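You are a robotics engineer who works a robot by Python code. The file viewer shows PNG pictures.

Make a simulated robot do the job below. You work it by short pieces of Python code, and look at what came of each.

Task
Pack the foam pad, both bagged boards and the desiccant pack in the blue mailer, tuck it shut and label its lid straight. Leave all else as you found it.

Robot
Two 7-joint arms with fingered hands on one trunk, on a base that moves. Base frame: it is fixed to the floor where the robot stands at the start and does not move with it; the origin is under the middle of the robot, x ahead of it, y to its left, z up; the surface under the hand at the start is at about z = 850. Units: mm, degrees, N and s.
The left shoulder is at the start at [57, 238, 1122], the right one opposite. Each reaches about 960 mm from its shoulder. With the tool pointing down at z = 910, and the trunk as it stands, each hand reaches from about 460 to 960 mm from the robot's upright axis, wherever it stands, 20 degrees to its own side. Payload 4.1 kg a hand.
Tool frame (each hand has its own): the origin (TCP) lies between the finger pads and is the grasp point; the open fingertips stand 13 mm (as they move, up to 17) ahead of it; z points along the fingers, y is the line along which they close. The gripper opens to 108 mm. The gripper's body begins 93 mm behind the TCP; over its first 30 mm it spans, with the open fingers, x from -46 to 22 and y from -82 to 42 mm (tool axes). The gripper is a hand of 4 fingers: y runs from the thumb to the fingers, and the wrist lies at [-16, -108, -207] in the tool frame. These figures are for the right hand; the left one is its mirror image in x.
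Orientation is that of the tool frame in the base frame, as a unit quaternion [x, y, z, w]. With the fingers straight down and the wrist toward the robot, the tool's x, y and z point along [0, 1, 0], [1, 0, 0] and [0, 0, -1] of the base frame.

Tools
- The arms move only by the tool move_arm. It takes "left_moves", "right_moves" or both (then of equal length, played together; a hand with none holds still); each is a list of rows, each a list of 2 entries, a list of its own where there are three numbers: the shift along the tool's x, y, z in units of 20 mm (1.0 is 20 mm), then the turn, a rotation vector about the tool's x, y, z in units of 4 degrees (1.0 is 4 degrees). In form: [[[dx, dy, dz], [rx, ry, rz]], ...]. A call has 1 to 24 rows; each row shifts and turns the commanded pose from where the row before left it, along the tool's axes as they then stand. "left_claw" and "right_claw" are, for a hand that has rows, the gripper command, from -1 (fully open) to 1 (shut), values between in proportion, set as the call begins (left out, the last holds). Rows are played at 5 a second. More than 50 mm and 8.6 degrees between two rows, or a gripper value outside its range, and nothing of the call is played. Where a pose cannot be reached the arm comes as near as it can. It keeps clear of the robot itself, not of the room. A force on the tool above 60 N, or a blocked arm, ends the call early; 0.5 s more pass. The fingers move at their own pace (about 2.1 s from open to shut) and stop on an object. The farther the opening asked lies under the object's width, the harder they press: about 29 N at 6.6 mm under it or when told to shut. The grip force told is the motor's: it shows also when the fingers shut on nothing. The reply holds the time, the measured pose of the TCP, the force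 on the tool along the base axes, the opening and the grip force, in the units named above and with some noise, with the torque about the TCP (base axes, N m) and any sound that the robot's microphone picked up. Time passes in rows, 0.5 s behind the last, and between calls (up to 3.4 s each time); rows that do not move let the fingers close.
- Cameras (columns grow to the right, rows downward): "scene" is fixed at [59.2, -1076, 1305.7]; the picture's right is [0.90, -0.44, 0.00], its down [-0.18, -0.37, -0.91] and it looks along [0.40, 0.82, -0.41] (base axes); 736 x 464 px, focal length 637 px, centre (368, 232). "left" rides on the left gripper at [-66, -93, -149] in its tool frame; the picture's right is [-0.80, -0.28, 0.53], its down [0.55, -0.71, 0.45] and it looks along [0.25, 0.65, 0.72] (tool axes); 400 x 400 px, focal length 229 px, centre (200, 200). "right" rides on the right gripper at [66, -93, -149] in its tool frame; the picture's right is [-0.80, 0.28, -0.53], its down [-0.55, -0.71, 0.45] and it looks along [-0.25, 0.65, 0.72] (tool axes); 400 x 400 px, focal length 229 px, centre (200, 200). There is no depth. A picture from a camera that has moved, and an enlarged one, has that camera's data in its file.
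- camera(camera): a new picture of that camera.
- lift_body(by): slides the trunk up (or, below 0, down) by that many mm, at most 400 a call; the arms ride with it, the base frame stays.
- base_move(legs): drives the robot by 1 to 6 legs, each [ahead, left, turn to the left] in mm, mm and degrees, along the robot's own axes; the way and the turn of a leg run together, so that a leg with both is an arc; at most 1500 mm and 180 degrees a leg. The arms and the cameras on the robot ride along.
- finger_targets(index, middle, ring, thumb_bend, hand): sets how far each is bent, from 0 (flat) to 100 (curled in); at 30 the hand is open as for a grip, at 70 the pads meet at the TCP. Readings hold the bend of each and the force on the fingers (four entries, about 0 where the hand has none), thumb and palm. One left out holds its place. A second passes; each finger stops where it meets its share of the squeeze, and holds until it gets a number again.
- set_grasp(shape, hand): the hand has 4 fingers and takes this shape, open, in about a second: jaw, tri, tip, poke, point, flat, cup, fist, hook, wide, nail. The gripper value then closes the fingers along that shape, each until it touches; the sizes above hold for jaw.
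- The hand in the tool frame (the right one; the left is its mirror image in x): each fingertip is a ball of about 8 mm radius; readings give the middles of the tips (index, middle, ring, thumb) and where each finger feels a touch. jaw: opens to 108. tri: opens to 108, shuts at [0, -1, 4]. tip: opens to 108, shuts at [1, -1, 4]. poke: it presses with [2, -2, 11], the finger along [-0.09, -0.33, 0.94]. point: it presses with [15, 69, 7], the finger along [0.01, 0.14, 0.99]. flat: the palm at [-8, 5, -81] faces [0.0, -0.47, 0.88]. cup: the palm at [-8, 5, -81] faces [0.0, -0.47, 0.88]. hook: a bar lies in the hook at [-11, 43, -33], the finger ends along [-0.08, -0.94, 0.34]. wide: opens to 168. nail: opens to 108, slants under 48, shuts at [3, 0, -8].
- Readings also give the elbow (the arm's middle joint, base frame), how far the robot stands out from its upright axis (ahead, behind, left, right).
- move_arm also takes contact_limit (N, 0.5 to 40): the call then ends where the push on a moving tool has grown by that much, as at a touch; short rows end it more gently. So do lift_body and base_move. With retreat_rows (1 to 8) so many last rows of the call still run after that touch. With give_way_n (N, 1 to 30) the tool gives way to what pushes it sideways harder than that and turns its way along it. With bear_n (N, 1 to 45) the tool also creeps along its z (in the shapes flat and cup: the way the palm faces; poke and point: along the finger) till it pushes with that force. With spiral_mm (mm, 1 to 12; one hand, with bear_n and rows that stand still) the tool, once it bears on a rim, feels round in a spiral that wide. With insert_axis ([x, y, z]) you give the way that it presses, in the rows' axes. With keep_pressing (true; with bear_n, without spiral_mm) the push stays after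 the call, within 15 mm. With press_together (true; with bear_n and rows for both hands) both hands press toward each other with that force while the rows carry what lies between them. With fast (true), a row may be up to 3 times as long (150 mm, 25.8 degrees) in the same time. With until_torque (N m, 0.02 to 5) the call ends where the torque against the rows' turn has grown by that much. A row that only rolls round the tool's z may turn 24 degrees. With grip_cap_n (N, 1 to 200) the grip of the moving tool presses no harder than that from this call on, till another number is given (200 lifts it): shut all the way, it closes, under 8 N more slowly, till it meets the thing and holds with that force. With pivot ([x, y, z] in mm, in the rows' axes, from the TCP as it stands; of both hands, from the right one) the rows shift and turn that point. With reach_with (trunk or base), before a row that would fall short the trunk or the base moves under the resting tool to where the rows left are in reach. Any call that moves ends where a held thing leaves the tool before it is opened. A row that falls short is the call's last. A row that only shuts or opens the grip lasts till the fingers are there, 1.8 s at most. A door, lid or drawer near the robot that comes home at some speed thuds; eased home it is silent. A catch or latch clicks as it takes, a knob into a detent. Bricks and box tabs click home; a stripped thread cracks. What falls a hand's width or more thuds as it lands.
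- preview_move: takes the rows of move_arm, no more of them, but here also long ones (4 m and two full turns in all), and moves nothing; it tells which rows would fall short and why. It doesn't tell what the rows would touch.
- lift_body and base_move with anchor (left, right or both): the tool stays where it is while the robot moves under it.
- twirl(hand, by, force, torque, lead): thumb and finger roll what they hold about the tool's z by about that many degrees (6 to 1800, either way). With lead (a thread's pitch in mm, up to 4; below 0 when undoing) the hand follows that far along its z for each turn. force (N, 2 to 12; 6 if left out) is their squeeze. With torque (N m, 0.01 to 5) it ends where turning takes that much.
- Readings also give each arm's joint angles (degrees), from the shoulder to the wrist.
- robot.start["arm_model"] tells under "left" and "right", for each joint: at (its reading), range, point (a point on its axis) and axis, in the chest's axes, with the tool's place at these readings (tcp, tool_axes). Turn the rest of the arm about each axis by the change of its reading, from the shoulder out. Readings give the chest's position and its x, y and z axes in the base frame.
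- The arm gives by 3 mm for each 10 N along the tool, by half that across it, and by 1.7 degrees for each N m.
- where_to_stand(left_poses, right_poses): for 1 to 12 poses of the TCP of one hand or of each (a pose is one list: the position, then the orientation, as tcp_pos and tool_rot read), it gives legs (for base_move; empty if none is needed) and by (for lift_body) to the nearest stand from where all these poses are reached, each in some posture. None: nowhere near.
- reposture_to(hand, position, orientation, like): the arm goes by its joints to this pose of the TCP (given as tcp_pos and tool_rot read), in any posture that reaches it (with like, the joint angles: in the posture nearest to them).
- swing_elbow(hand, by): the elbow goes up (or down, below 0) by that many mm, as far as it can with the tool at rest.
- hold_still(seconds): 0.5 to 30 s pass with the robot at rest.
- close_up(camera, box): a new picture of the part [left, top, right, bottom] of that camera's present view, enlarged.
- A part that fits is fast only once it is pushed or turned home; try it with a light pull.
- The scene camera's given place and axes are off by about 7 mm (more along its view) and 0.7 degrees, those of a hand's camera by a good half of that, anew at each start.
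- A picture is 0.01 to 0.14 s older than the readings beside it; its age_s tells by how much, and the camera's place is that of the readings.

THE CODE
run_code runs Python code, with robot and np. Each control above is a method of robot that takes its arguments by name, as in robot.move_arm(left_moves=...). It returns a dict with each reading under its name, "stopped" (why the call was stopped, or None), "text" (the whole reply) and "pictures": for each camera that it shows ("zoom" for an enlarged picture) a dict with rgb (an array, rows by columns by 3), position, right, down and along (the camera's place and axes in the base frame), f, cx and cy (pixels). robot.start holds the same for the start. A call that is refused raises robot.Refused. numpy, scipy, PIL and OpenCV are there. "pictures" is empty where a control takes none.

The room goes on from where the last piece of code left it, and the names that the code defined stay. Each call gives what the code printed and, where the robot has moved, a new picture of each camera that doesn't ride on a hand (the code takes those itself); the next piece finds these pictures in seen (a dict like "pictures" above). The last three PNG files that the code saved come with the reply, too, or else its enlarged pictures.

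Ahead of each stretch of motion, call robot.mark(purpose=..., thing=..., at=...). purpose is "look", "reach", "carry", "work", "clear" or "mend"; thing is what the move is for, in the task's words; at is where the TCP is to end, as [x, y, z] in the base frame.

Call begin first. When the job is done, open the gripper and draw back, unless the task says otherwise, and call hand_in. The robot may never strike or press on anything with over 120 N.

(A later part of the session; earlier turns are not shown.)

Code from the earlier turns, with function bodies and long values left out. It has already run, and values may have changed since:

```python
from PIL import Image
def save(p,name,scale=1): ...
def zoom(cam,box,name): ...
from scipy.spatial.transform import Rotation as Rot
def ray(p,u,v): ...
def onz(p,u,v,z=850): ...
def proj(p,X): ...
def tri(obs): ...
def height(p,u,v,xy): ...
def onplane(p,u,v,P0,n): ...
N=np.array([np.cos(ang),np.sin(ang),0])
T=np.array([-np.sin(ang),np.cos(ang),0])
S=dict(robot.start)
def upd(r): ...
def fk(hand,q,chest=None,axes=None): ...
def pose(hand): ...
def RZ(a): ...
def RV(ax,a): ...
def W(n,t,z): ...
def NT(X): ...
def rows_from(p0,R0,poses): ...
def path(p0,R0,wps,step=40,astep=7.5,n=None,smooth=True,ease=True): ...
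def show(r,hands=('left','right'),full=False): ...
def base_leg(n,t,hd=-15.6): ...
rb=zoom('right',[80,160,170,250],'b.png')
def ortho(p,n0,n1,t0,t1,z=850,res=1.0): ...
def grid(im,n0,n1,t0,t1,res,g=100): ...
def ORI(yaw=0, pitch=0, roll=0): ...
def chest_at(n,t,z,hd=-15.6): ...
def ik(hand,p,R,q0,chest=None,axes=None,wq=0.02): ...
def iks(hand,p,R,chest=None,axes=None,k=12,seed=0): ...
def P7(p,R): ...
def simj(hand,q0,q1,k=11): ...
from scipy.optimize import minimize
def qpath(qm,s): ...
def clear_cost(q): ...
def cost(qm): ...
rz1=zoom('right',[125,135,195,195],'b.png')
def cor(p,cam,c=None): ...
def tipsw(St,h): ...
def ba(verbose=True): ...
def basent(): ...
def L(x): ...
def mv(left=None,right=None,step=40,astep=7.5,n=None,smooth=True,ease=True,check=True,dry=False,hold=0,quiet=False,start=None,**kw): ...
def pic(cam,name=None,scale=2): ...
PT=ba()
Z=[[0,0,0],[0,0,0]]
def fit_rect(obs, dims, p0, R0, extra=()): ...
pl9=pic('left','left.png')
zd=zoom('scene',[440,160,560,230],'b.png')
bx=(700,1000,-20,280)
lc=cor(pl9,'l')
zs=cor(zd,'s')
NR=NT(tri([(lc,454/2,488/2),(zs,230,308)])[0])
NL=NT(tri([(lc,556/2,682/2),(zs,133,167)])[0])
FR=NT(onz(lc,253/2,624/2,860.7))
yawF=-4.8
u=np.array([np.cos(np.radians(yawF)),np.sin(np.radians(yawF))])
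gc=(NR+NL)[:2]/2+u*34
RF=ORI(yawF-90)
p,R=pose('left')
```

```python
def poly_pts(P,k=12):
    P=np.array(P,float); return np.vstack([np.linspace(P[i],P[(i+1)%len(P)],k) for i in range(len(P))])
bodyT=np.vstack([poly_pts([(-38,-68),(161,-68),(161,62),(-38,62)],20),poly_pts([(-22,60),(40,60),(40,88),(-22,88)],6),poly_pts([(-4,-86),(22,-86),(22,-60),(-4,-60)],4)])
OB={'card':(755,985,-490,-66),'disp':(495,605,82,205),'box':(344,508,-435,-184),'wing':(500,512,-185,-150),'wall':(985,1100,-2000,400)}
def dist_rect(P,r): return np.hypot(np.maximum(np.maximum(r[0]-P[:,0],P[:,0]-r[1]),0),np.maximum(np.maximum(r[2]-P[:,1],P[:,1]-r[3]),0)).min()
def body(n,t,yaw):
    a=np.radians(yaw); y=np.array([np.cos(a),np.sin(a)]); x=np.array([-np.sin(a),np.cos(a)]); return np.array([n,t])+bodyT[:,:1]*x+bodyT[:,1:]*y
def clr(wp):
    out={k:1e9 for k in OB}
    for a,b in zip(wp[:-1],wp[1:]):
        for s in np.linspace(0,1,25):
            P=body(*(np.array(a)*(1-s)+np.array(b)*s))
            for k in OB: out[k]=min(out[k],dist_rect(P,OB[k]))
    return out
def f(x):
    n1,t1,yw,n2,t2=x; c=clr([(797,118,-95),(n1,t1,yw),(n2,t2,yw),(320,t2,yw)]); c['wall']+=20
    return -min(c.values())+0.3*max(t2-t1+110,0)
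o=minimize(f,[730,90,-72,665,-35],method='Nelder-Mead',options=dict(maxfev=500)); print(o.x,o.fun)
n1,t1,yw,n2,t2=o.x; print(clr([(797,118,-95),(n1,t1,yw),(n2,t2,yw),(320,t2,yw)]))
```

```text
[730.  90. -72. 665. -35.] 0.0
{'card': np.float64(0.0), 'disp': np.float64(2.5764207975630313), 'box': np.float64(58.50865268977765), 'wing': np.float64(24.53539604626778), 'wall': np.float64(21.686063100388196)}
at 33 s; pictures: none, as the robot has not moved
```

```python
from scipy.optimize import differential_evolution
def clr2(wp):
    Ps=np.vstack([body(*(np.array(a)*(1-s)+np.array(b)*s))[::2] for a,b in zip(wp[:-1],wp[1:]) for s in np.linspace(0,1,12)])
    return {k:round(float(dist_rect(Ps,OB[k])),1) for k in OB}
def f(x):
    n1,t1,yw,n2,t2=x; c=clr2([(797,118,-95),(n1,t1,yw),(n2,t2,yw),(420,t2,yw)]); c['wall']+=20
    return -min(c.values())+0.05*max(t2-t1+110,0)
o=differential_evolution(f,[(660,800),(30,130),(-90,-45),(560,700),(-80,0)],maxiter=25,popsize=12,seed=1,polish=False); print(o.x,o.fun)
n1,t1,yw,n2,t2=o.x; print(clr([(797,118,-95),(n1,t1,yw),(n2,t2,yw),(320,t2,yw)]))
```

```text
[799.2  75.4 -73.9 565.4 -45.9] -12.9
{'card': np.float64(12.24852193482089), 'disp': np.float64(11.041816853067743), 'box': np.float64(47.471242683075644), 'wing': np.float64(13.471242683075644), 'wall': np.float64(13.894809624960658)}
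at 33 s; pictures: none, as the robot has not moved
```

```python
def f(x):
    c=clr2([(797,118,-95),tuple(x[:3]),tuple(x[3:6]),(570,x[6],x[7]),(420,x[6],x[7])]); c['wall']+=20
    return -min(c.values())+0.03*abs(x[2]-x[5])+0.03*abs(x[5]-x[7])
o=differential_evolution(f,[(700,800),(30,120),(-90,-45),(600,700),(-50,40),(-90,-45),(-60,-10),(-90,-60)],maxiter=40,popsize=10,seed=1,polish=False); x=o.x; print(x,o.fun)
wp=[(797,118,-95),tuple(x[:3]),tuple(x[3:6]),(570,x[6],x[7])]; print(clr(wp+[(320,x[6],x[7])]))
q=np.array(S['left_joint angles'])
for n_,t_,y_ in wp:
    q,e=ik('left',W(n_,t_,861),ORI(y_),q); print(q,e,NT(fk('left',q)[2][3]))
```

```text
[737.1  79.2 -48.6 640.7 -29.  -53.  -44.1 -73.5] -14.451905474501865
{'card': np.float64(15.017823893404985), 'disp': np.float64(15.08604584006704), 'box': np.float64(49.315967373558664), 'wing': np.float64(15.315967373558664), 'wall': np.float64(21.686063100388196)}
[ 51.3  37.8 -26.9  50.   87.6 -91.1 -87.2] 0.00040172958203909333 [ 483.5  186.4 1112.1]
[ 23.   31.   -7.1  97.4  54.3 -81.4 -28.3] 0.01941710939782917 [348.  192.2 976.1]
[ 13.5  25.  -14.6 118.7  45.  -86.1 -17.8] 0.005259306719417473 [288.6 160.5 932. ]
[  9.8  29.5 -16.4 126.1  57.7 -89.8 -30.1] 0.0032989933669592673 [262.8 188.7 937.9]
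at 33 s; pictures: none, as the robot has not moved
```

```python
OB['wing']=(500,512,-185,-172)
wp=[(797,118,-95),(735,80,-58),(645,-30,-58),(580,-66,-62)]; print(clr(wp+[(320,-66,-62)]))
robot.mark(purpose='carry',thing='foam pad',at=L(W(309,-66,857)))
p,R=pose('left')
r=mv(left=[(p+[0,0,5],R)]+[(W(a,b,862.5),ORI(c)) for a,b,c in wp[1:]],step=25,astep=5)
print(S['left_fingertips'],[l for l in r['text'].split('\n') if 'touch' in l])
pl11=pic('left','left.png')
```

```text
{'card': np.float64(12.019748995926168), 'disp': np.float64(12.37464207706455), 'box': np.float64(29.972237447124826), 'wing': np.float64(17.972237447124826), 'wall': np.float64(21.686063100388196)}
t 37.4 stopped: None
  > left joints allow a turn about the tool's z of: [250.0, -120.0]
left NT [580.3 -66.6 860.1] F(nt) [-1.5 -0.3  0.2] w 131.8 gf 3.5 ff [2.1, 0.1, 1.6, 0.0, 3.9, 0.0] q [13.8, 39.5, -30.9, 127.9, 49.6, -74.8, -8.5] elb [281.7 238.5 976.2]
[[-9.2, 70.3, -0.2], [9.5, 71.3, -0.9], [27.9, 68.7, -3.0], [8.7, -74.3, -3.5]] ['left_touch: [[-8.3, 62.9, -6.0], -, [27.6, 62.7, -3.2], [8.1, -67.2, -8.0]]']
at 37 s; pictures: scene, left.png
```

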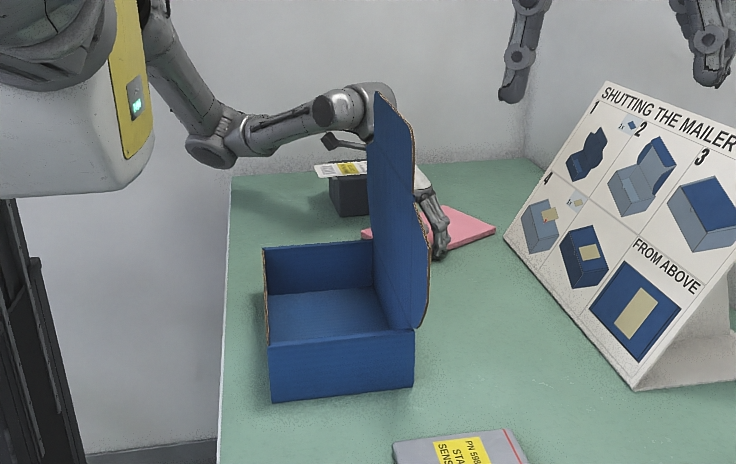

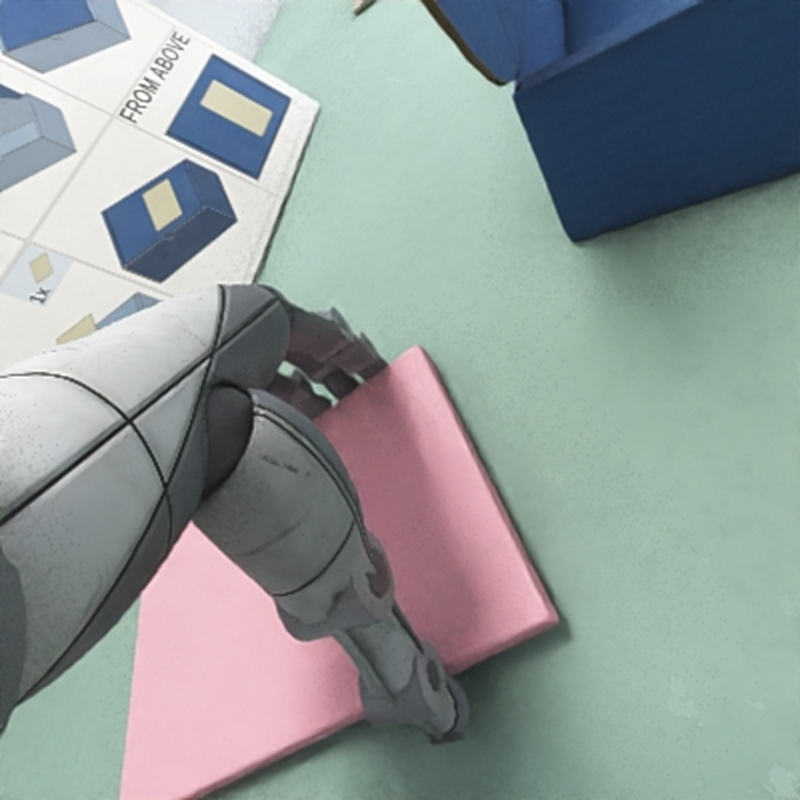

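```python
bn,bh=basent(); print(bn,bh,S['chest position'])
r=upd(robot.base_move(legs=[base_leg(bn[0]-235,bn[1],bh)])); show(r); print(basent())
print(S['left_fingertips'],[l for l in r['text'].split('\n') if 'touch' in l])
pl12=pic('left','left.png')
```

```text
[  91. -229.] -15.4 [32.6, -247.1, 1265.7]
t 39.8 stopped: None
left NT [349.1 -67.2 859.8] F(nt) [-0.2  0.4  0.6] w 130.6 gf 4.0 ff [2.4, 0.1, 2.3, 0.2, 4.8, 0.0] q [14.0, 39.4, -30.9, 127.7, 49.7, -74.8, -8.6] elb [ 48.7 240.5 975.1]
right NT [ 344.1 -626.7 1230.4] F(nt) [ 0.2 -0.6  0. ] w 107.9 gf 0.0 ff [0.0, 0.1, 0.1, 0.0, 0.0, 0.1] q [67.2, 93.8, -35.5, 129.4, -113.3, 108.6, -92.2] elb [  60.8 -820.5 1373.7]
(array([-139.7, -226.6]), -15.5)
[[-8.4, 70.1, -0.2], [9.5, 71.3, -0.9], [27.9, 68.7, -3.0], [8.7, -74.3, -3.5]] ['left_touch: [[-9.1, 62.6, -6.2], -, [28.2, 63.6, -4.4], [7.9, -67.2, -8.6]]']
at 40 s; pictures: scene, left.png
```

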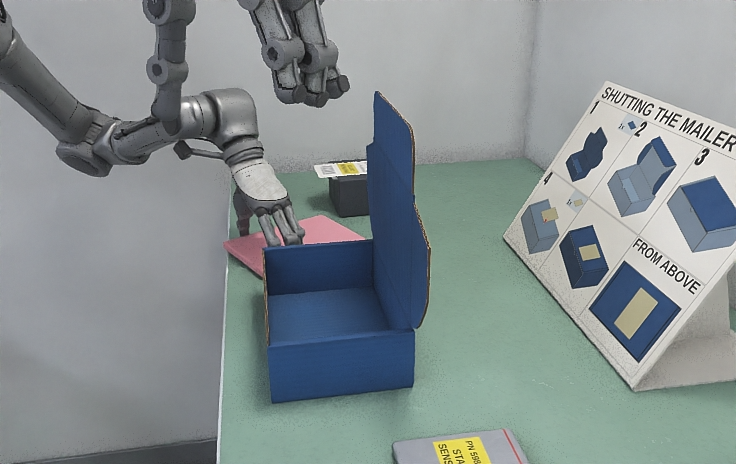

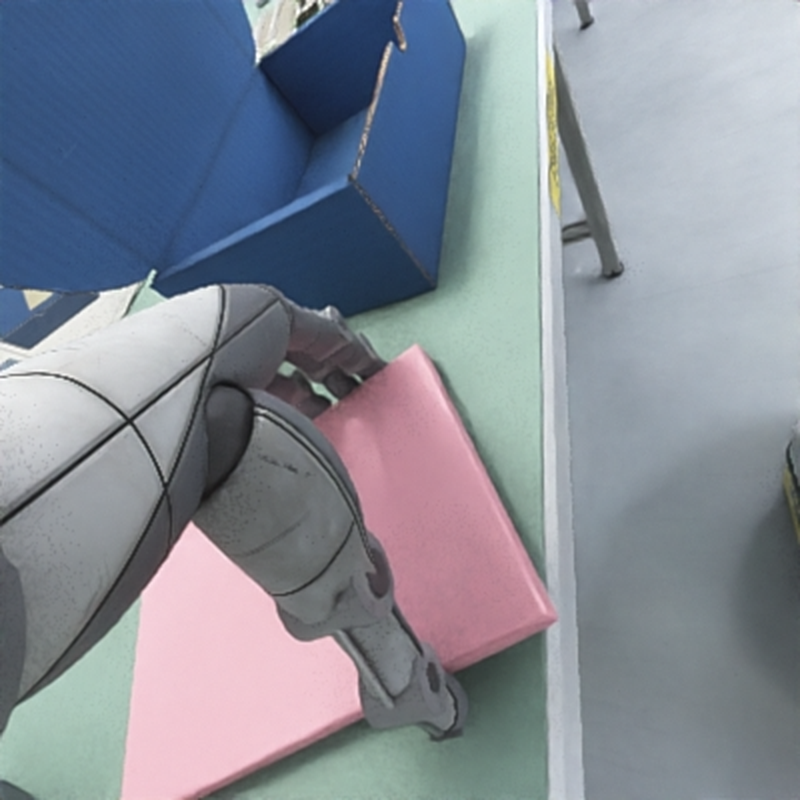

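```python
robot.mark(purpose='carry',thing='foam pad',at=L(W(420,-365,935)))
wps=[(W(372,-68,885),ORI(-42,1)),(W(392,-80,935),ORI(-17,5)),(W(400,-140,966),ORI(-2,10)),(W(403,-250,968),ORI(-0.6,12)),(W(408,-362,966),ORI(-0.6,12))]
r=mv(left=wps,step=30,astep=5.5)
print(S['left_fingertips'],[l for l in r['text'].split('\n') if 'touch' in l])
pl13=pic('left','left.png'); zd=zoom('scene',[230,130,450,340],'b.png'); S13=dict(S)
```

```text
t 45.0 stopped: None
  > left joints allow a turn about the tool's z of: [280.0, -20.0]
left NT [ 409.3 -361.4  966.9] F(nt) [-0.8 -0.3 -0.2] w 129.7 gf 4.1 ff [2.3, 0.0, 2.4, 0.1, 5.0, 0.0] q [41.9, -0.7, -62.7, 104.3, -10.7, -105.2, 70.4] elb [192.3 -51.9 983.6]
[[-8.9, 70.4, -1.2], [9.5, 71.3, -0.9], [27.9, 68.7, -3.0], [8.7, -74.3, -3.5]] ['left_touch: [[-8.6, 63.0, -4.3], -, [27.0, 64.7, -3.6], [7.7, -66.8, -7.5]]']
at 45 s; pictures: scene, left.png, b.png
```

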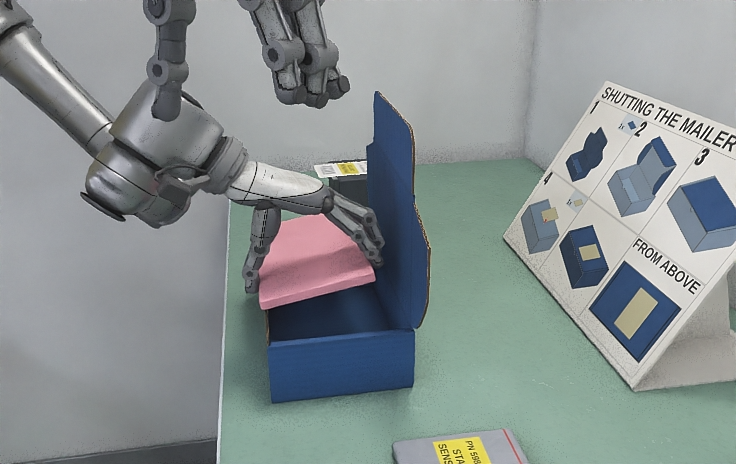

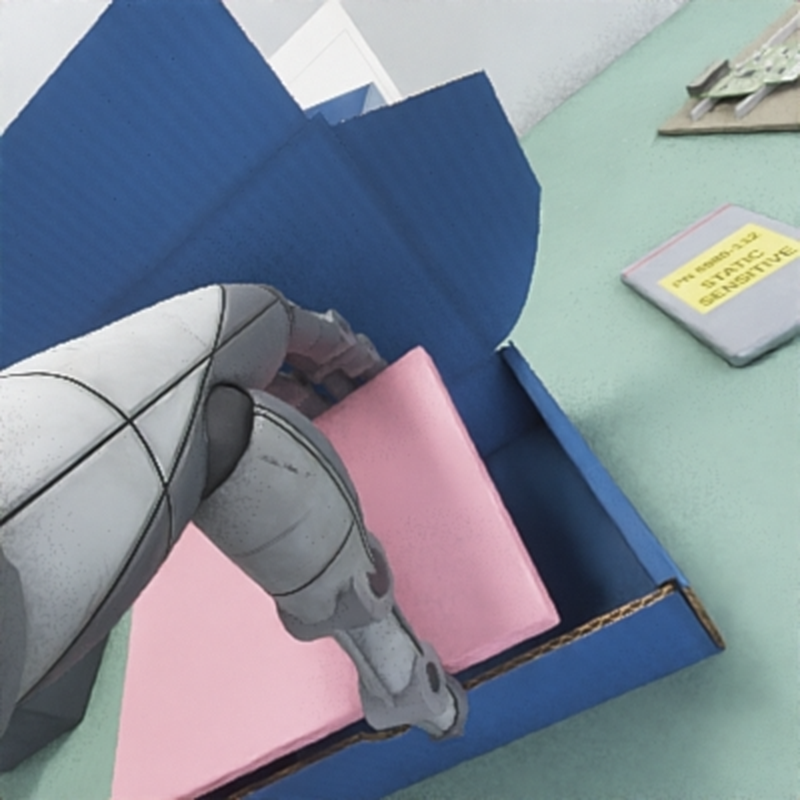

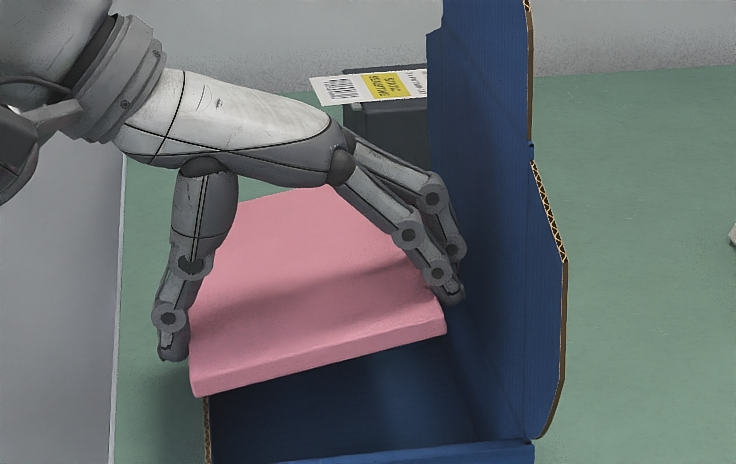

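```python
p,R=pose('left'); a,b=99.7,64.2
zs=cor(zd,'s'); lc=cor(pl13,'l')
obs=[(zs,192,381,[-a,-b,0]),(zs,445,318,[-a,b,0]),(lc,419/2,347/2,[-a,b,0]),(lc,560/2,617/2,[-a,-b,0]),(cor(seen['scene'],'s'),260,229,[a,-b,0])]
pc,Rc,e=fit_rect(obs[:4],None,p+R.apply([60,0,-5]),R); print(e)
foam_p=R.inv().apply(pc-p); foam_R=R.inv()*Rc; print(foam_p,np.degrees(foam_R.as_rotvec()))
print('near edge far pt',R.inv().apply(onplane(lc,185/2,800/2,pc,Rc.apply([0,0,1]))-p), R.inv().apply(onplane(lc,112/2,800/2,pc,Rc.apply([0,0,1]))-p),R.inv().apply(onplane(lc,131/2,600/2,pc,Rc.apply([0,0,1]))-p))
print('rim',[NT(onz(lc,u/2,v/2,925.6)) for u,v in [(672,582),(690,588),(500,350),(512,343),(470,680),(232,795),(660,585)]])
for nm,uv,x in [('thumbtip',(172,345),8),('IP',(169,318),8),('MCP',(192,264),6),('idxDIP',(438,272),-9),('idxPIP',(409,234),-9),('idxMCP',(338,165),-9),('ringPIP',(432,198),28),('ringDIP',(452,249),28)]:
    print(nm,R.inv().apply(onplane(zs,*uv,p+R.apply([x-8,0,0]),R.apply([1,0,0]))-p))
```

```text
[-0.6  0.8 -0.8 -0.4  0.6  0.3 -0.9 -1.1]
[64.9 -5.2 -9.7] [ 2.1  3.3 -0.8]
near edge far pt [110.3 -70.1 -14.7] [149.2 -59.5 -16.5] [154.3  20.8 -13.9]
rim [array([ 348.1, -427.7,  925.6]), array([ 344.2, -431.1,  925.6]), array([ 502.5, -425.7,  925.6]), array([ 501.5, -433.6,  925.6]), array([ 349.1, -349.1,  925.6]), array([ 350.8, -225.8,  925.6]), array([ 348.9, -424. ,  925.6])]
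thumbtip [ -0.  -76.  -10.6]
IP [ -0.  -72.9 -25.8]
MCP [ -2.  -53.2 -52.2]
idxDIP [-17.   64.1 -18.2]
idxPIP [-17.   54.7 -43. ]
idxMCP [-17.   29.6 -88.7]
ringPIP [ 20.   73.  -41.9]
ringDIP [ 20.   77.  -10.1]
at 45 s; pictures: none, as the robot has not moved
```

```python
foam_p=np.array([61.8,-4.7,-6.0]); foam_R=Rot.from_rotvec(np.radians([1.0,1.5,0]))
corn=np.array([[x,y,z] for z in (0,9.7) for x,y in [(-a,-b),(a,-b),(a,b),(-a,b)]]); cornT=foam_p+foam_R.apply(corn)
NB=RZ(-0.65).apply(N); TB=RZ(-0.65).apply(T)
Rp=RV(NB,-19)*ORI(-0.65,16); pp=W(423,-364.5,956)
print(NT(pp+Rp.apply(cornT))); print(NT(pp+Rp.apply(S['left_fingertips'])))
mv(left=[(pp,Rp)],step=6,astep=3,dry=True)
```

```text
[[ 355.1 -404.3  954.5]
 [ 355.8 -214.2  894.3]
 [ 480.  -204.8  925.7]
 [ 479.2 -394.9  985.9]
 [ 357.5 -407.2  945.5]
 [ 358.3 -217.   885.4]
 [ 482.4 -207.6  916.8]
 [ 481.7 -397.7  976.9]]
[[ 490.3 -367.   978.3]
 [ 491.5 -349.6  972.3]
 [ 488.6 -331.8  967.5]
 [ 350.6 -361.   937. ]]
8 rows every row is in reach
left fingertips at the last pose, as now bent (base frame): [[372.0, -485.0, 978.0], [378.0, -468.0, 972.0], [380.0, -451.0, 968.0], [240.0, -442.0, 937.0]]
at 45 s; pictures: scene
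```

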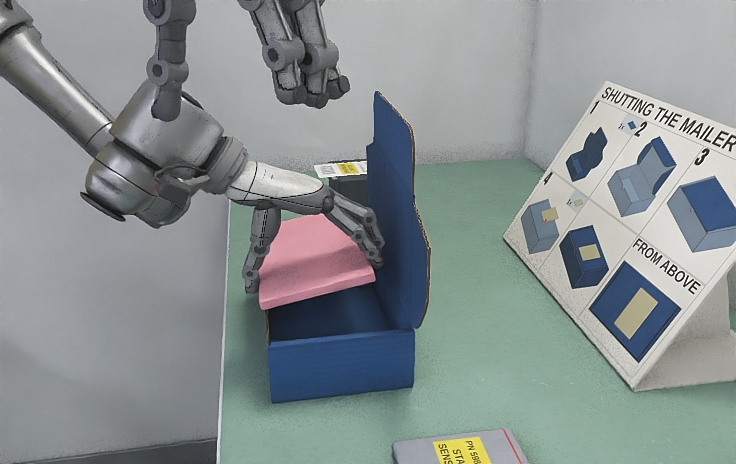

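```python
r=mv(left=[(W(423.5,-365,962),RV(NB,-3)*ORI(-0.65,15)),(W(424,-364.5,956),Rp)],step=10,astep=4)
p,R=pose('left'); print(NT(p+R.apply(cornT))); print(NT(tipsw(S,'left')))
pl14=pic('left','left.png'); zd=zoom('scene',[230,170,450,380],'b.png')
```

```text
t 47.0 stopped: None
  > left joints allow a turn about the tool's z of: [220.0, -30.0]
left NT [ 421.8 -363.9  954.5] F(nt) [-0.   0.4  0.2] w 129.8 gf 4.3 ff [2.3, 0.2, 2.4, 0.0, 4.8, 0.1] q [33.9, 4.3, -60.9, 107.7, -15.5, -87.1, 81.3] elb [163.5  -7.7 954.4]
[[ 353.9 -403.7  952.8]
 [ 354.8 -213.7  892.3]
 [ 478.8 -204.2  924.1]
 [ 477.9 -394.2  984.7]
 [ 356.4 -406.6  943.9]
 [ 357.3 -216.6  883.3]
 [ 481.3 -207.   915.2]
 [ 480.4 -397.   975.7]]
[[ 489.  -366.3  977.1]
 [ 490.2 -348.9  971. ]
 [ 487.3 -331.1  966.2]
 [ 349.5 -360.5  935.2]]
at 47 s; pictures: scene, left.png, b.png
```

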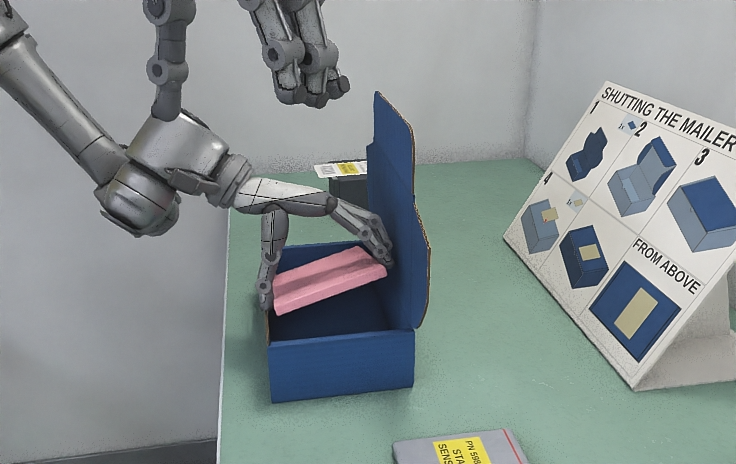

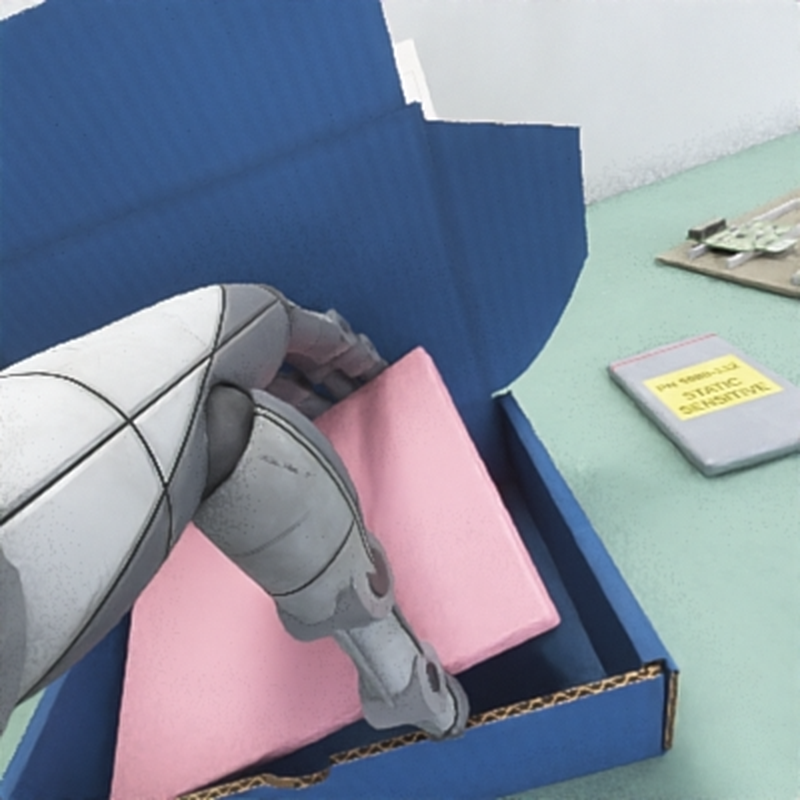

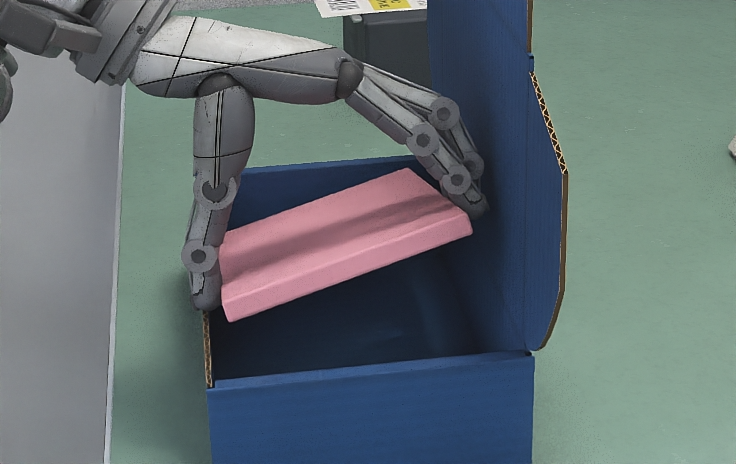

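```python
p,R=pose('left')
robot.mark(purpose='clear',thing='foam pad',at=L(p+W(-25,10,45)))
rows=[Z,Z,Z]+rows_from(p,R,[(p+W(-4,0,8),R),(p+W(-14,4,25),R),(p+W(-25,10,45),R)])
r=upd(robot.move_arm(left_moves=rows,left_claw=-0.61)); show(r,['left'])
pl15=pic('left','left.png'); zd=zoom('scene',[230,200,450,410],'b.png')
```

```text
t 49.0 stopped: None
  > left joints allow a turn about the tool's z of: [110.0, -30.0]
left NT [ 396.6 -355.  1001.1] F(nt) [ 0.9 -0.2  1.2] w 135.0 gf 0.0 ff [0.0, 0.1, 0.1, 0.0, 0.0, 0.0] q [35.0, 3.4, -59.9, 115.6, -15.0, -95.8, 78.4] elb [164.4 -14.8 960.2]
at 49 s; pictures: scene, left.png, b.png
```

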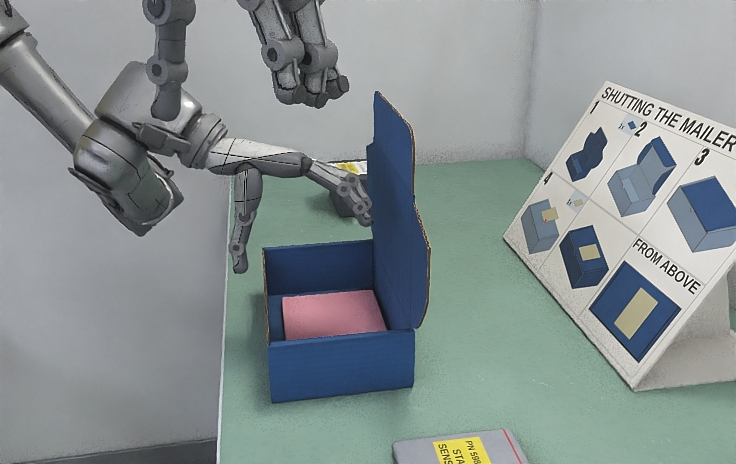

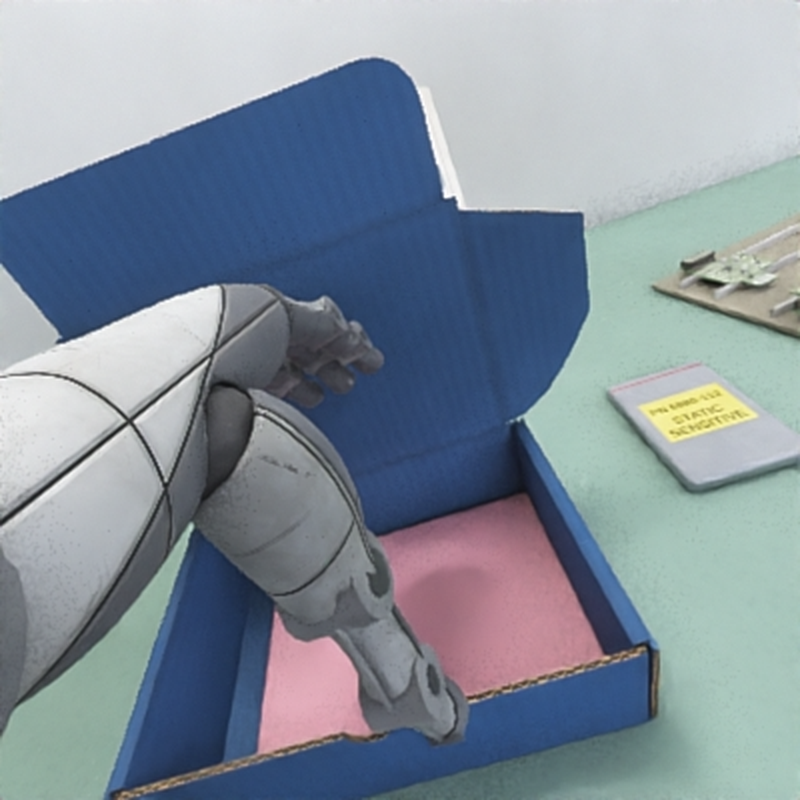

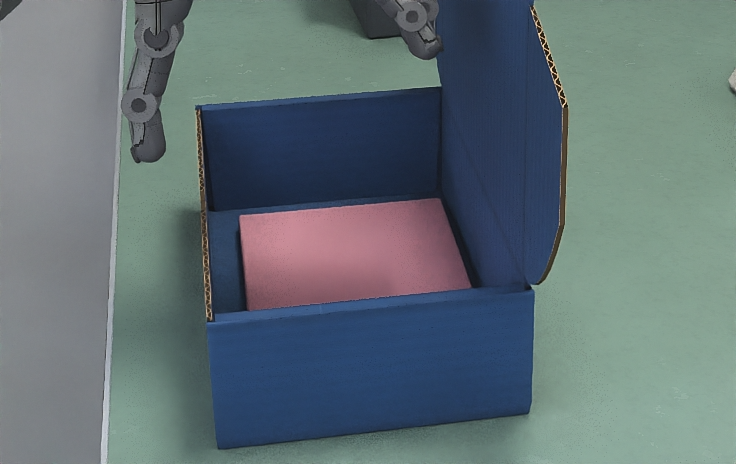

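```python
zs=cor(zd,'s'); lc=cor(pl15,'l')
print([NT(onz(zs,*uv,864)) for uv in [(239,216),(441,198),(470,287),(247,308)]])
print([NT(onz(lc,u/2,v/2,864)) for u,v in [(525,494),(258,750),(273,600),(600,652),(385,536)]])
lz=zoom('left',[290,160,400,270],'a.png'); save(lz,'a.png',2)
bx=(440,610,-640,-490)
o1=grid(ortho(cor(lz,'l'),*bx,z=862,res=0.3),*bx,0.3,20); o2=grid(ortho(cor(rb,'r'),*bx,z=862,res=0.3),*bx,0.3,20)
Image.fromarray(np.hstack([o1,o2])).save('o.png')
bx=(700,880,-1210,-1050)
Image.fromarray(grid(ortho(cor(rz1,'r'),*bx,z=862,res=0.3),*bx,0.3,20)).save('o2.png')
```

```text
[array([ 369.6, -220.7,  864. ]), array([ 499.2, -223.9,  864. ]), array([ 495.1, -330.9,  864. ]), array([ 367.2, -326.7,  864. ])]
[array([ 494.3, -421.7,  864. ]), array([ 378.9, -223.3,  864. ]), array([ 472. , -222.5,  864. ]), array([ 377.2, -419.4,  864. ]), array([ 497. , -311.7,  864. ])]
at 49 s; pictures: a.png, o.png, o2.png
```

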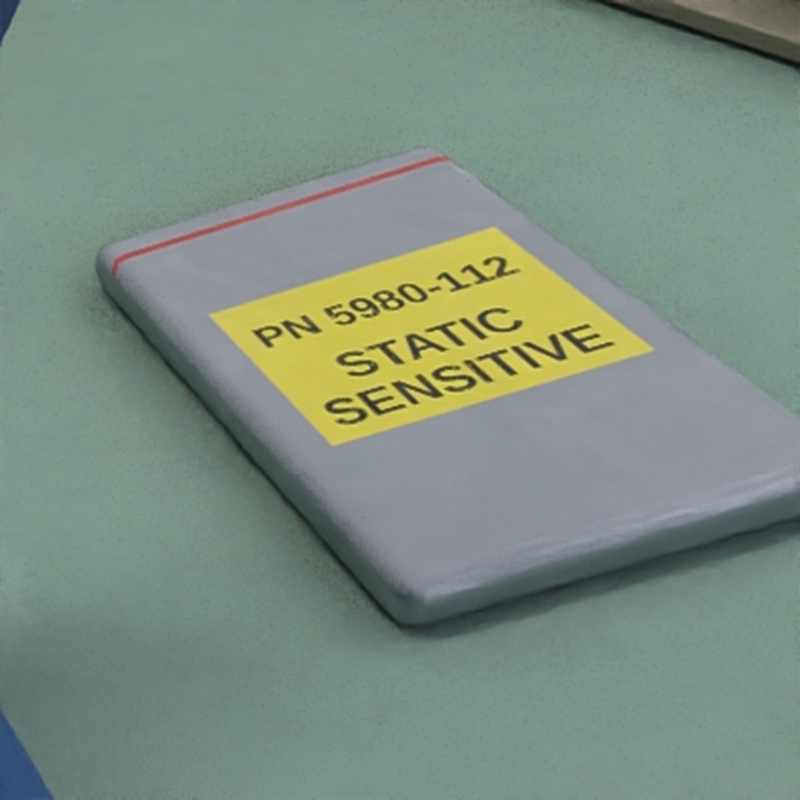

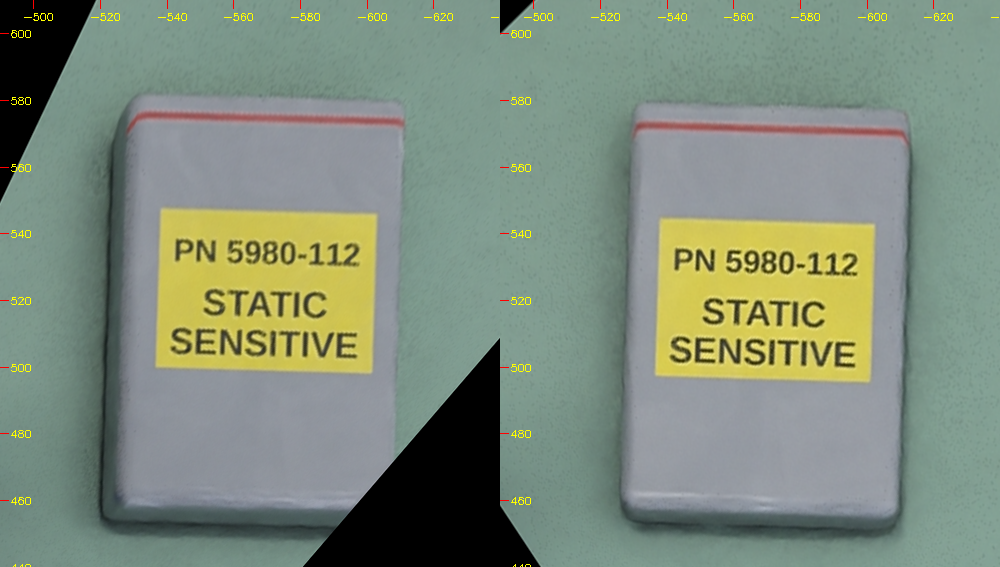

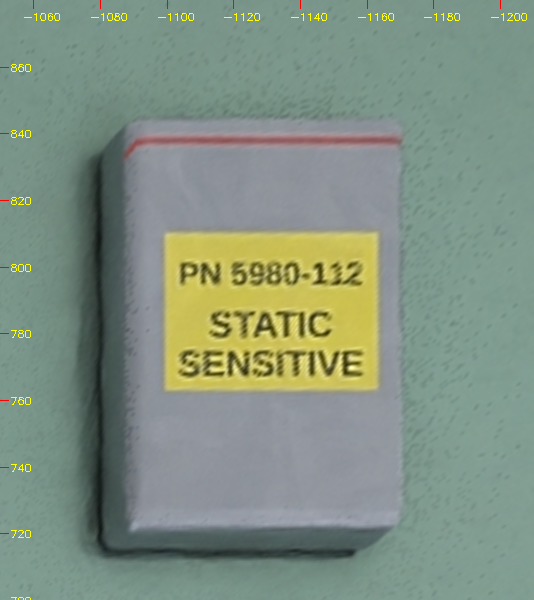

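```python
qR=np.array(S['right_joint angles']); print(qR,S['chest position'])
pB=W(500,-610,1000); RB=ORI(88.5)
for seed in ([40,50,-20,90,90,-95,-70],[30,40,-20,90,70,-90,-70]):
    q1,e=ik('right',pB,RB,seed); print(q1,e); simj('right',qR,q1)
q1,e=ik('left',W(360,20,1230),ORI(-10,15),[25,40,-20,125,40,-90,30]); print(q1,e,NT(fk('left',q1)[2][3]))
mv(left=[(W(370,-200,1080),ORI(-5,15)),(W(370,0,1230),ORI(-10,15))],dry=True)
```

```text
[  67.4   93.6  -35.5  129.5 -113.3  108.9  -92.1] [-191.9, -186.1, 1265.7]
[ 41.2  53.5 -15.4  84.   95.9 -97.2 -61.6] 0.001524985283405741
   [ 342.5 -625.6 1232.8] elb [  65.6 -820.8 1369.9] wr [ 224.8 -532.2 1412.4] off 0
   [ 340.9 -497.4 1223.7] elb [  86.7 -817.6 1352.3] wr [ 236.8 -532.2 1430.5] off 128
   [ 326.4 -386.2 1289.4] elb [ 106.1 -813.3 1332.6] wr [ 255.9 -541.2 1450.1] off 243
   [ 335.8 -338.1 1412.5] elb [ 123.4 -808.  1311.1] wr [ 283.2 -559.9 1465.9] off 311
   [ 393.7 -375.  1536.4] elb [ 138.7 -801.6 1287.9] wr [ 318.  -587.1 1472.3] off 338
   [ 494.6 -480.1 1593.8] elb [ 151.6 -794.1 1263.3] wr [ 358.2 -619.9 1464.6] off 364
   [ 603.5 -604.3 1545.3] elb [ 162.1 -785.5 1237.5] wr [ 400.4 -654.  1440. ] off 392
   [ 674.3 -691.9 1402.8] elb [ 170.1 -775.7 1210.9] wr [ 440.3 -684.6 1398.4] off 376
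   [ 675.6 -710.9 1223. ] elb [ 175.6 -764.9 1183.7] wr [ 474.1 -707.3 1342.2] off 287
   [ 607.6 -670.  1074.8] elb [ 178.6 -752.9 1156.3] wr [ 498.9 -719.1 1276.4] off 144
   [ 500. -610. 1000.] elb [ 179.1 -739.9 1128.9] wr [ 513.3 -718.7 1207. ] off 0
[  39.9   48.1   -7.7   84.    89.8 -103.5  -61.2] 0.00404229703596802
   [ 342.5 -625.6 1232.8] elb [  65.6 -820.8 1369.9] wr [ 224.8 -532.2 1412.4] off 0
   [ 345.  -492.8 1227.6] elb [  89.5 -816.9 1350.6] wr [ 236.6 -530.7 1431.6] off 132
   [ 330.6 -379.2 1298.5] elb [ 111.2 -811.6 1328.8] wr [ 254.8 -538.8 1452.1] off 251
   [ 336.5 -333.5 1427.4] elb [ 130.4 -805.  1304.9] wr [ 280.6 -557.  1468.9] off 318
   [ 389.6 -377.4 1555.6] elb [ 147.1 -797.  1279. ] wr [ 314.  -584.3 1476.2] off 341
   [ 487.1 -490.9 1613.8] elb [ 160.9 -787.6 1251.5] wr [ 353.1 -617.6 1469.5] off 364
   [ 595.5 -620.2 1562. ] elb [ 171.8 -776.8 1222.9] wr [ 394.9 -652.5 1445.5] off 394
   [ 668.2 -706.7 1413.6] elb [ 179.7 -764.6 1193.4] wr [ 435.3 -684.  1404. ] off 380
   [ 672.1 -719.6 1228.6] elb [ 184.6 -751.  1163.5] wr [ 470.5 -707.4 1347. ] off 290
   [ 606.3 -672.2 1077.5] elb [ 186.4 -736.  1133.5] wr [ 497.1 -719.4 1279.2] off 145
   [ 500. -610. 1000.] elb [ 185.2 -719.7 1103.8] wr [ 513.3 -718.7 1207. ] off 0
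[  46.9   53.    -2.1  142.    69.  -113.    53.6] 37.686284700499016 [ 196.7  277.9 1157.2]
12 rows left hand would fall short: row 6, 7, 8, 9, 10, 11, 12 (row 6: joint 4, 6 at its end (1 is at the shoulder); short by 20.0 mm and 0.0 degrees; another posture of the arm reaches the last pose; with reach_with the robot looks for a place from which the rows are in reach)
left fingertips at the last pose, as now bent (base frame): [[418.0, -138.0, 1254.0], [426.0, -121.0, 1253.0], [434.0, -104.0, 1257.0], [294.0, -59.0, 1216.0]]
at 49 s; pictures: scene
```

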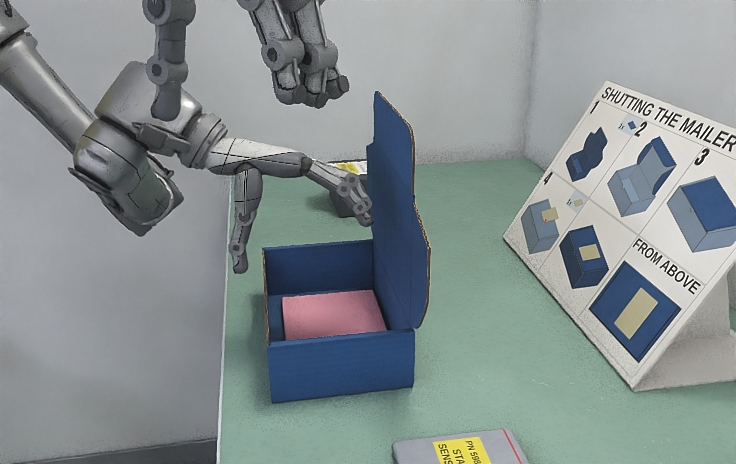

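```python
for P,Rr in [(W(440,20,1225),ORI(-15,25)),(W(460,0,1225),ORI(-20,30))]:
    q1,e=ik('left',P,Rr,[25,40,-20,125,40,-90,30]); print(q1,e,NT(fk('left',q1)[2][3]))
mv(left=[(W(385,-180,1070),ORI(-10,20)),(W(420,-40,1150),ORI(-17,27)),(W(460,0,1225),ORI(-20,30))],dry=True)
for P,Rr in [(W(480,-720,1120),ORI(70,20)),(W(520,-700,1150),ORI(60,35)),(W(540,-680,1230),ORI(45,50))]:
    q1,e=ik('right',P,Rr,[40,60,-25,100,70,-70,-30]); print(q1,e); simj('right',qR,q1,7)
```

```text
[  38.    40.3   -2.6  142.    40.2 -101.3   35.2] 0.03246070100749719 [ 187.   228.4 1067.1]
[ 36.   43.1  -6.2 140.   39.4 -88.4  34.3] 0.0015609988880211922 [ 172.9  244.1 1068.6]
13 rows every row is in reach
left fingertips at the last pose, as now bent (base frame): [[490.0, -167.0, 1266.0], [501.0, -151.0, 1265.0], [511.0, -136.0, 1269.0], [394.0, -77.0, 1192.0]]
[ 35.5  63.6   5.3  75.5 111.7 -96.4 -56.4] 0.012384477092227073
   [ 342.5 -625.6 1232.8] elb [  65.6 -820.8 1369.9] wr [ 224.8 -532.2 1412.4] off 0
   [ 330.8 -425.6 1285. ] elb [  88.8 -818.3 1344.5] wr [ 243.1 -549.5 1463.3] off 160
   [ 347.5 -379.4 1517. ] elb [ 107.5 -815.  1314.5] wr [ 279.2 -603.2 1507.5] off 261
   [ 471.  -580.1 1668.5] elb [ 120.9 -810.9 1280.7] wr [ 329.3 -687.6 1516.3] off 421
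   [ 606.3 -811.5 1527.5] elb [ 128.7 -805.6 1243.9] wr [ 380.9 -779.6 1472.8] off 425
   [ 611.  -833.  1250.7] elb [ 130.5 -799.1 1205.2] wr [ 419.4 -851.2 1384. ] off 206
   [ 480. -720. 1120.] elb [ 126.1 -791.  1165.5] wr [ 436.2 -887.7 1277.4] off 0
[ 33.4  57.9  13.9  76.9 111.4 -85.9 -50.9] 0.012027031314439723
   [ 342.5 -625.6 1232.8] elb [  65.6 -820.8 1369.9] wr [ 224.8 -532.2 1412.4] off 0
   [ 326.4 -423.8 1285.5] elb [  93.3 -817.2 1340.9] wr [ 240.9 -547.1 1465.2] off 180
   [ 329.9 -374.1 1517.1] elb [ 115.1 -812.4 1306.1] wr [ 274.5 -601.5 1510.4] off 315
   [ 443.8 -568.  1678.1] elb [ 130.2 -806.1 1266.5] wr [ 323.6 -688.5 1517.3] off 447
   [ 592.9 -795.5 1554.4] elb [ 137.9 -798.2 1223.6] wr [ 375.6 -782.5 1468.3] off 417
   [ 629.3 -816.8 1285.9] elb [ 138.  -788.3 1178.5] wr [ 414.6 -853.7 1371.7] off 194
   [ 520. -700. 1150.] elb [ 130.2 -776.2 1132.8] wr [ 430.3 -887.7 1257.4] off 0
[ 28.1  53.   22.9  92.9 104.2 -66.7 -35.8] 0.008947575461490056
   [ 342.5 -625.6 1232.8] elb [  65.6 -820.8 1369.9] wr [ 224.8 -532.2 1412.4] off 0
   [ 311.1 -423.2 1271. ] elb [  96.4 -816.7 1336.3] wr [ 229.7 -538.1 1458.1] off 191
   [ 282.6 -351.  1478.6] elb [ 119.4 -811.1 1295.3] wr [ 252.1 -582.2 1499. ] off 349
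   [ 365.2 -495.4 1660. ] elb [ 133.2 -803.6 1248.6] wr [ 292.6 -658.  1507.9] off 447
   [ 521.1 -703.2 1610.4] elb [ 137.1 -793.9 1198.1] wr [ 339.8 -743.4 1467.8] off 381
   [ 605.5 -762.7 1390.1] elb [ 130.7 -781.4 1146. ] wr [ 376.9 -812.8 1383.6] off 173
   [ 540. -680. 1230.] elb [ 114.2 -765.7 1094.4] wr [ 390.1 -852.8 1280. ] off 0
at 49 s; pictures: scene
```

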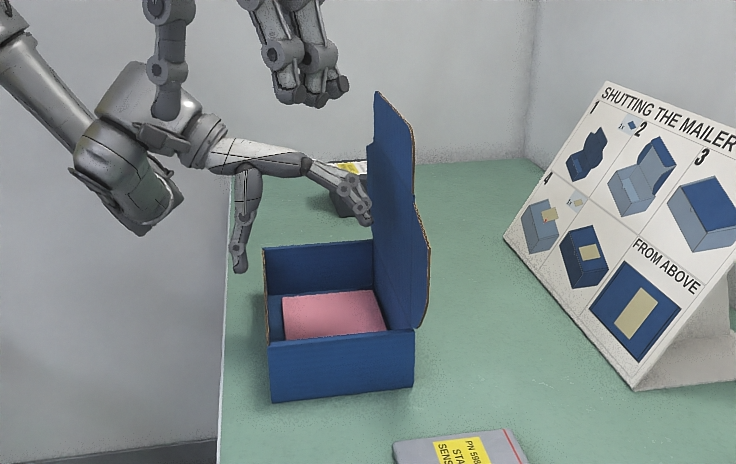

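```python
robot.mark(purpose='clear',thing='foam pad',at=L(W(460,0,1225)))
r=mv(left=[(W(385,-180,1070),ORI(-10,20)),(W(420,-40,1150),ORI(-17,27)),(W(460,0,1225),ORI(-20,30))],left_claw=-0.3)
pB=W(490,-670,1060); RB=ORI(85,3)
q1,e=ik('right',pB,RB,[40,58,-15,85,98,-97,-60]); print(q1,e)
robot.mark(purpose='reach',thing='bagged board',at=L(W(519.5,-569.3,862)))
try:
    r=upd(robot.reposture_to(hand='right',position=L(pB),orientation=L(RB.as_quat()),like=L(q1))); show(r,['right'])
except robot.Refused as e: print('refused',e)
pr16=pic('right','right.png'); pl16=pic('left','left.png')
```

```text
t 52.1 stopped: None
  > left joints allow a turn about the tool's z of: [230.0, -30.0]
left NT [ 461.6    1.6 1226. ] F(nt) [0.6 0.3 0. ] w 104.8 gf 0.0 ff [0.0, 0.1, 0.0, 0.0, 0.0, 0.0] q [41.3, 17.2, 7.6, 138.7, 30.3, -108.8, 12.2] elb [ 220.9   93.9 1014.9]
[  42.5   60.4  -11.1   79.4  103.2 -100.7  -62.6] 0.0020981799978531655
t 58.3 stopped: None
right NT [ 490.5 -670.3 1059.5] F(nt) [ 0.3 -0.6 -0.6] w 108.0 gf 0.1 ff [0.0, 0.1, 0.0, 0.0, 0.0, 0.0] q [42.2, 60.8, -11.0, 80.5, 103.4, -100.3, -61.9] elb [ 157.6 -770.2 1169.4]
at 58 s; pictures: scene, right.png, left.png
```

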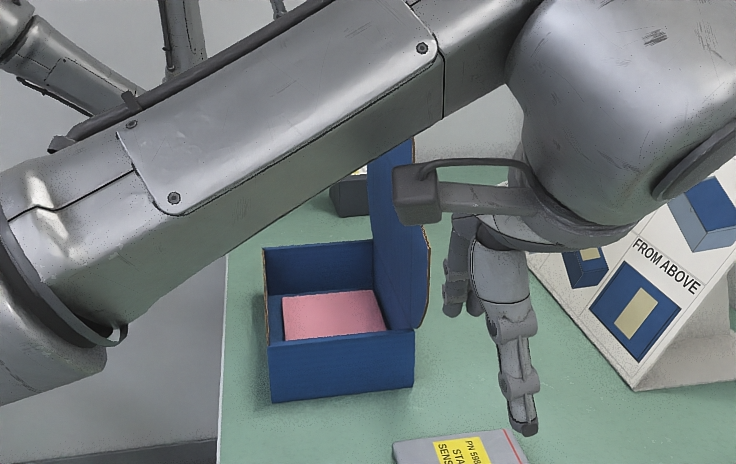

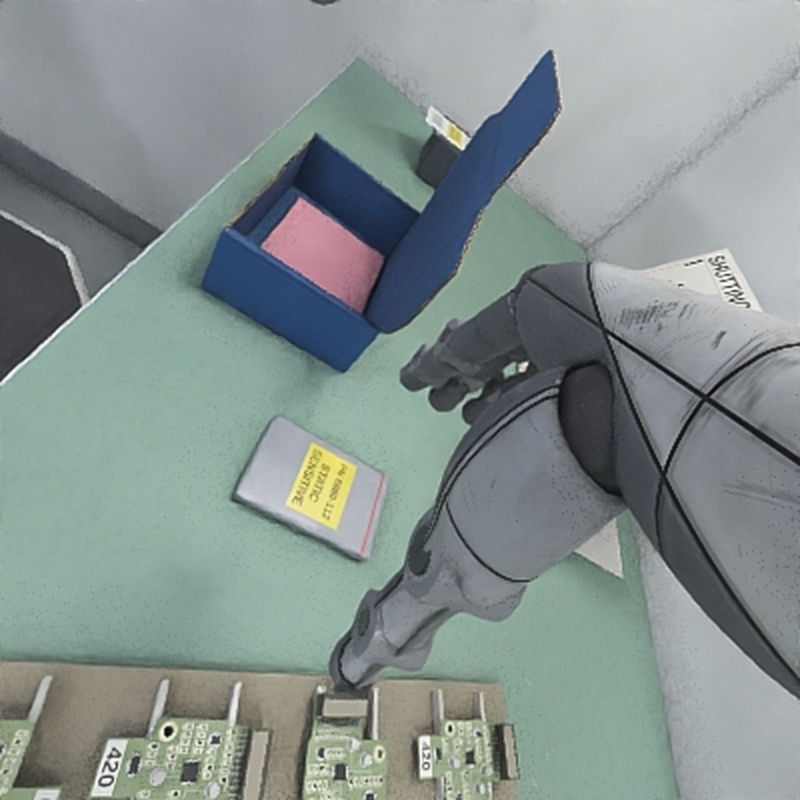

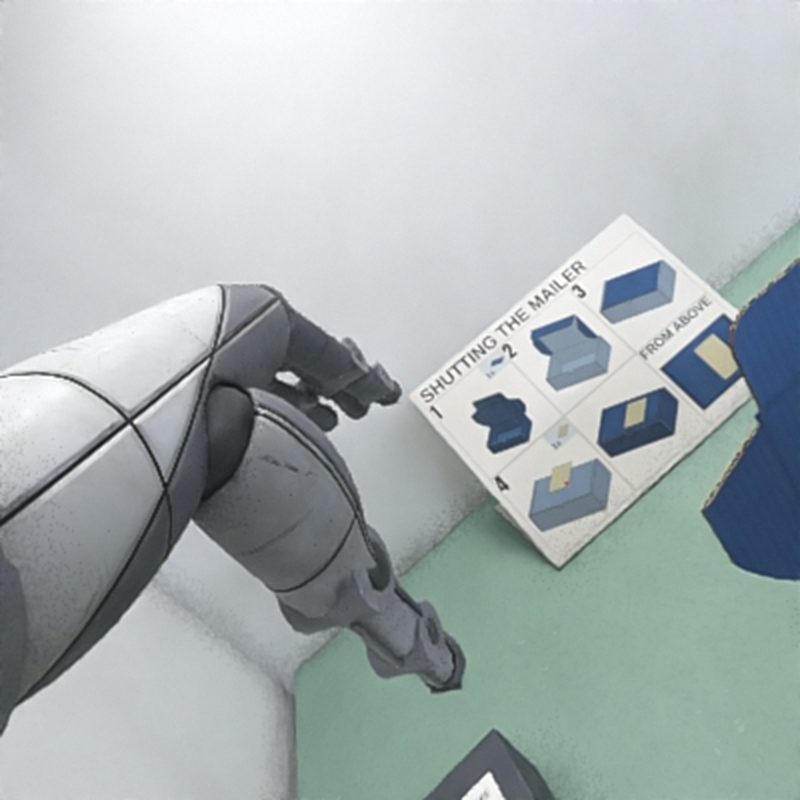

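```python
rz16=zoom('right',[105,195,205,295],'a.png'); save(rz16,'a.png',2)
rz16b=zoom('right',[90,50,230,190],'b.png'); save(rz16b,'b.png',2)
bx=(440,610,-640,-490)
Image.fromarray(grid(ortho(cor(rz16,'r'),*bx,z=862,res=0.3),*bx,0.3,20)).save('o.png')
print(proj(cor(rz16b,'r'),[PT[k] for k in('boxFLt','boxFRt','boxFRb','boxBRb')])*2)
```

```text
[[390.2  83.5]
 [128.2 360.6]
 [ 61.  525.5]
 [467.9 777.2]]
at 58 s; pictures: a.png, b.png, o.png
```

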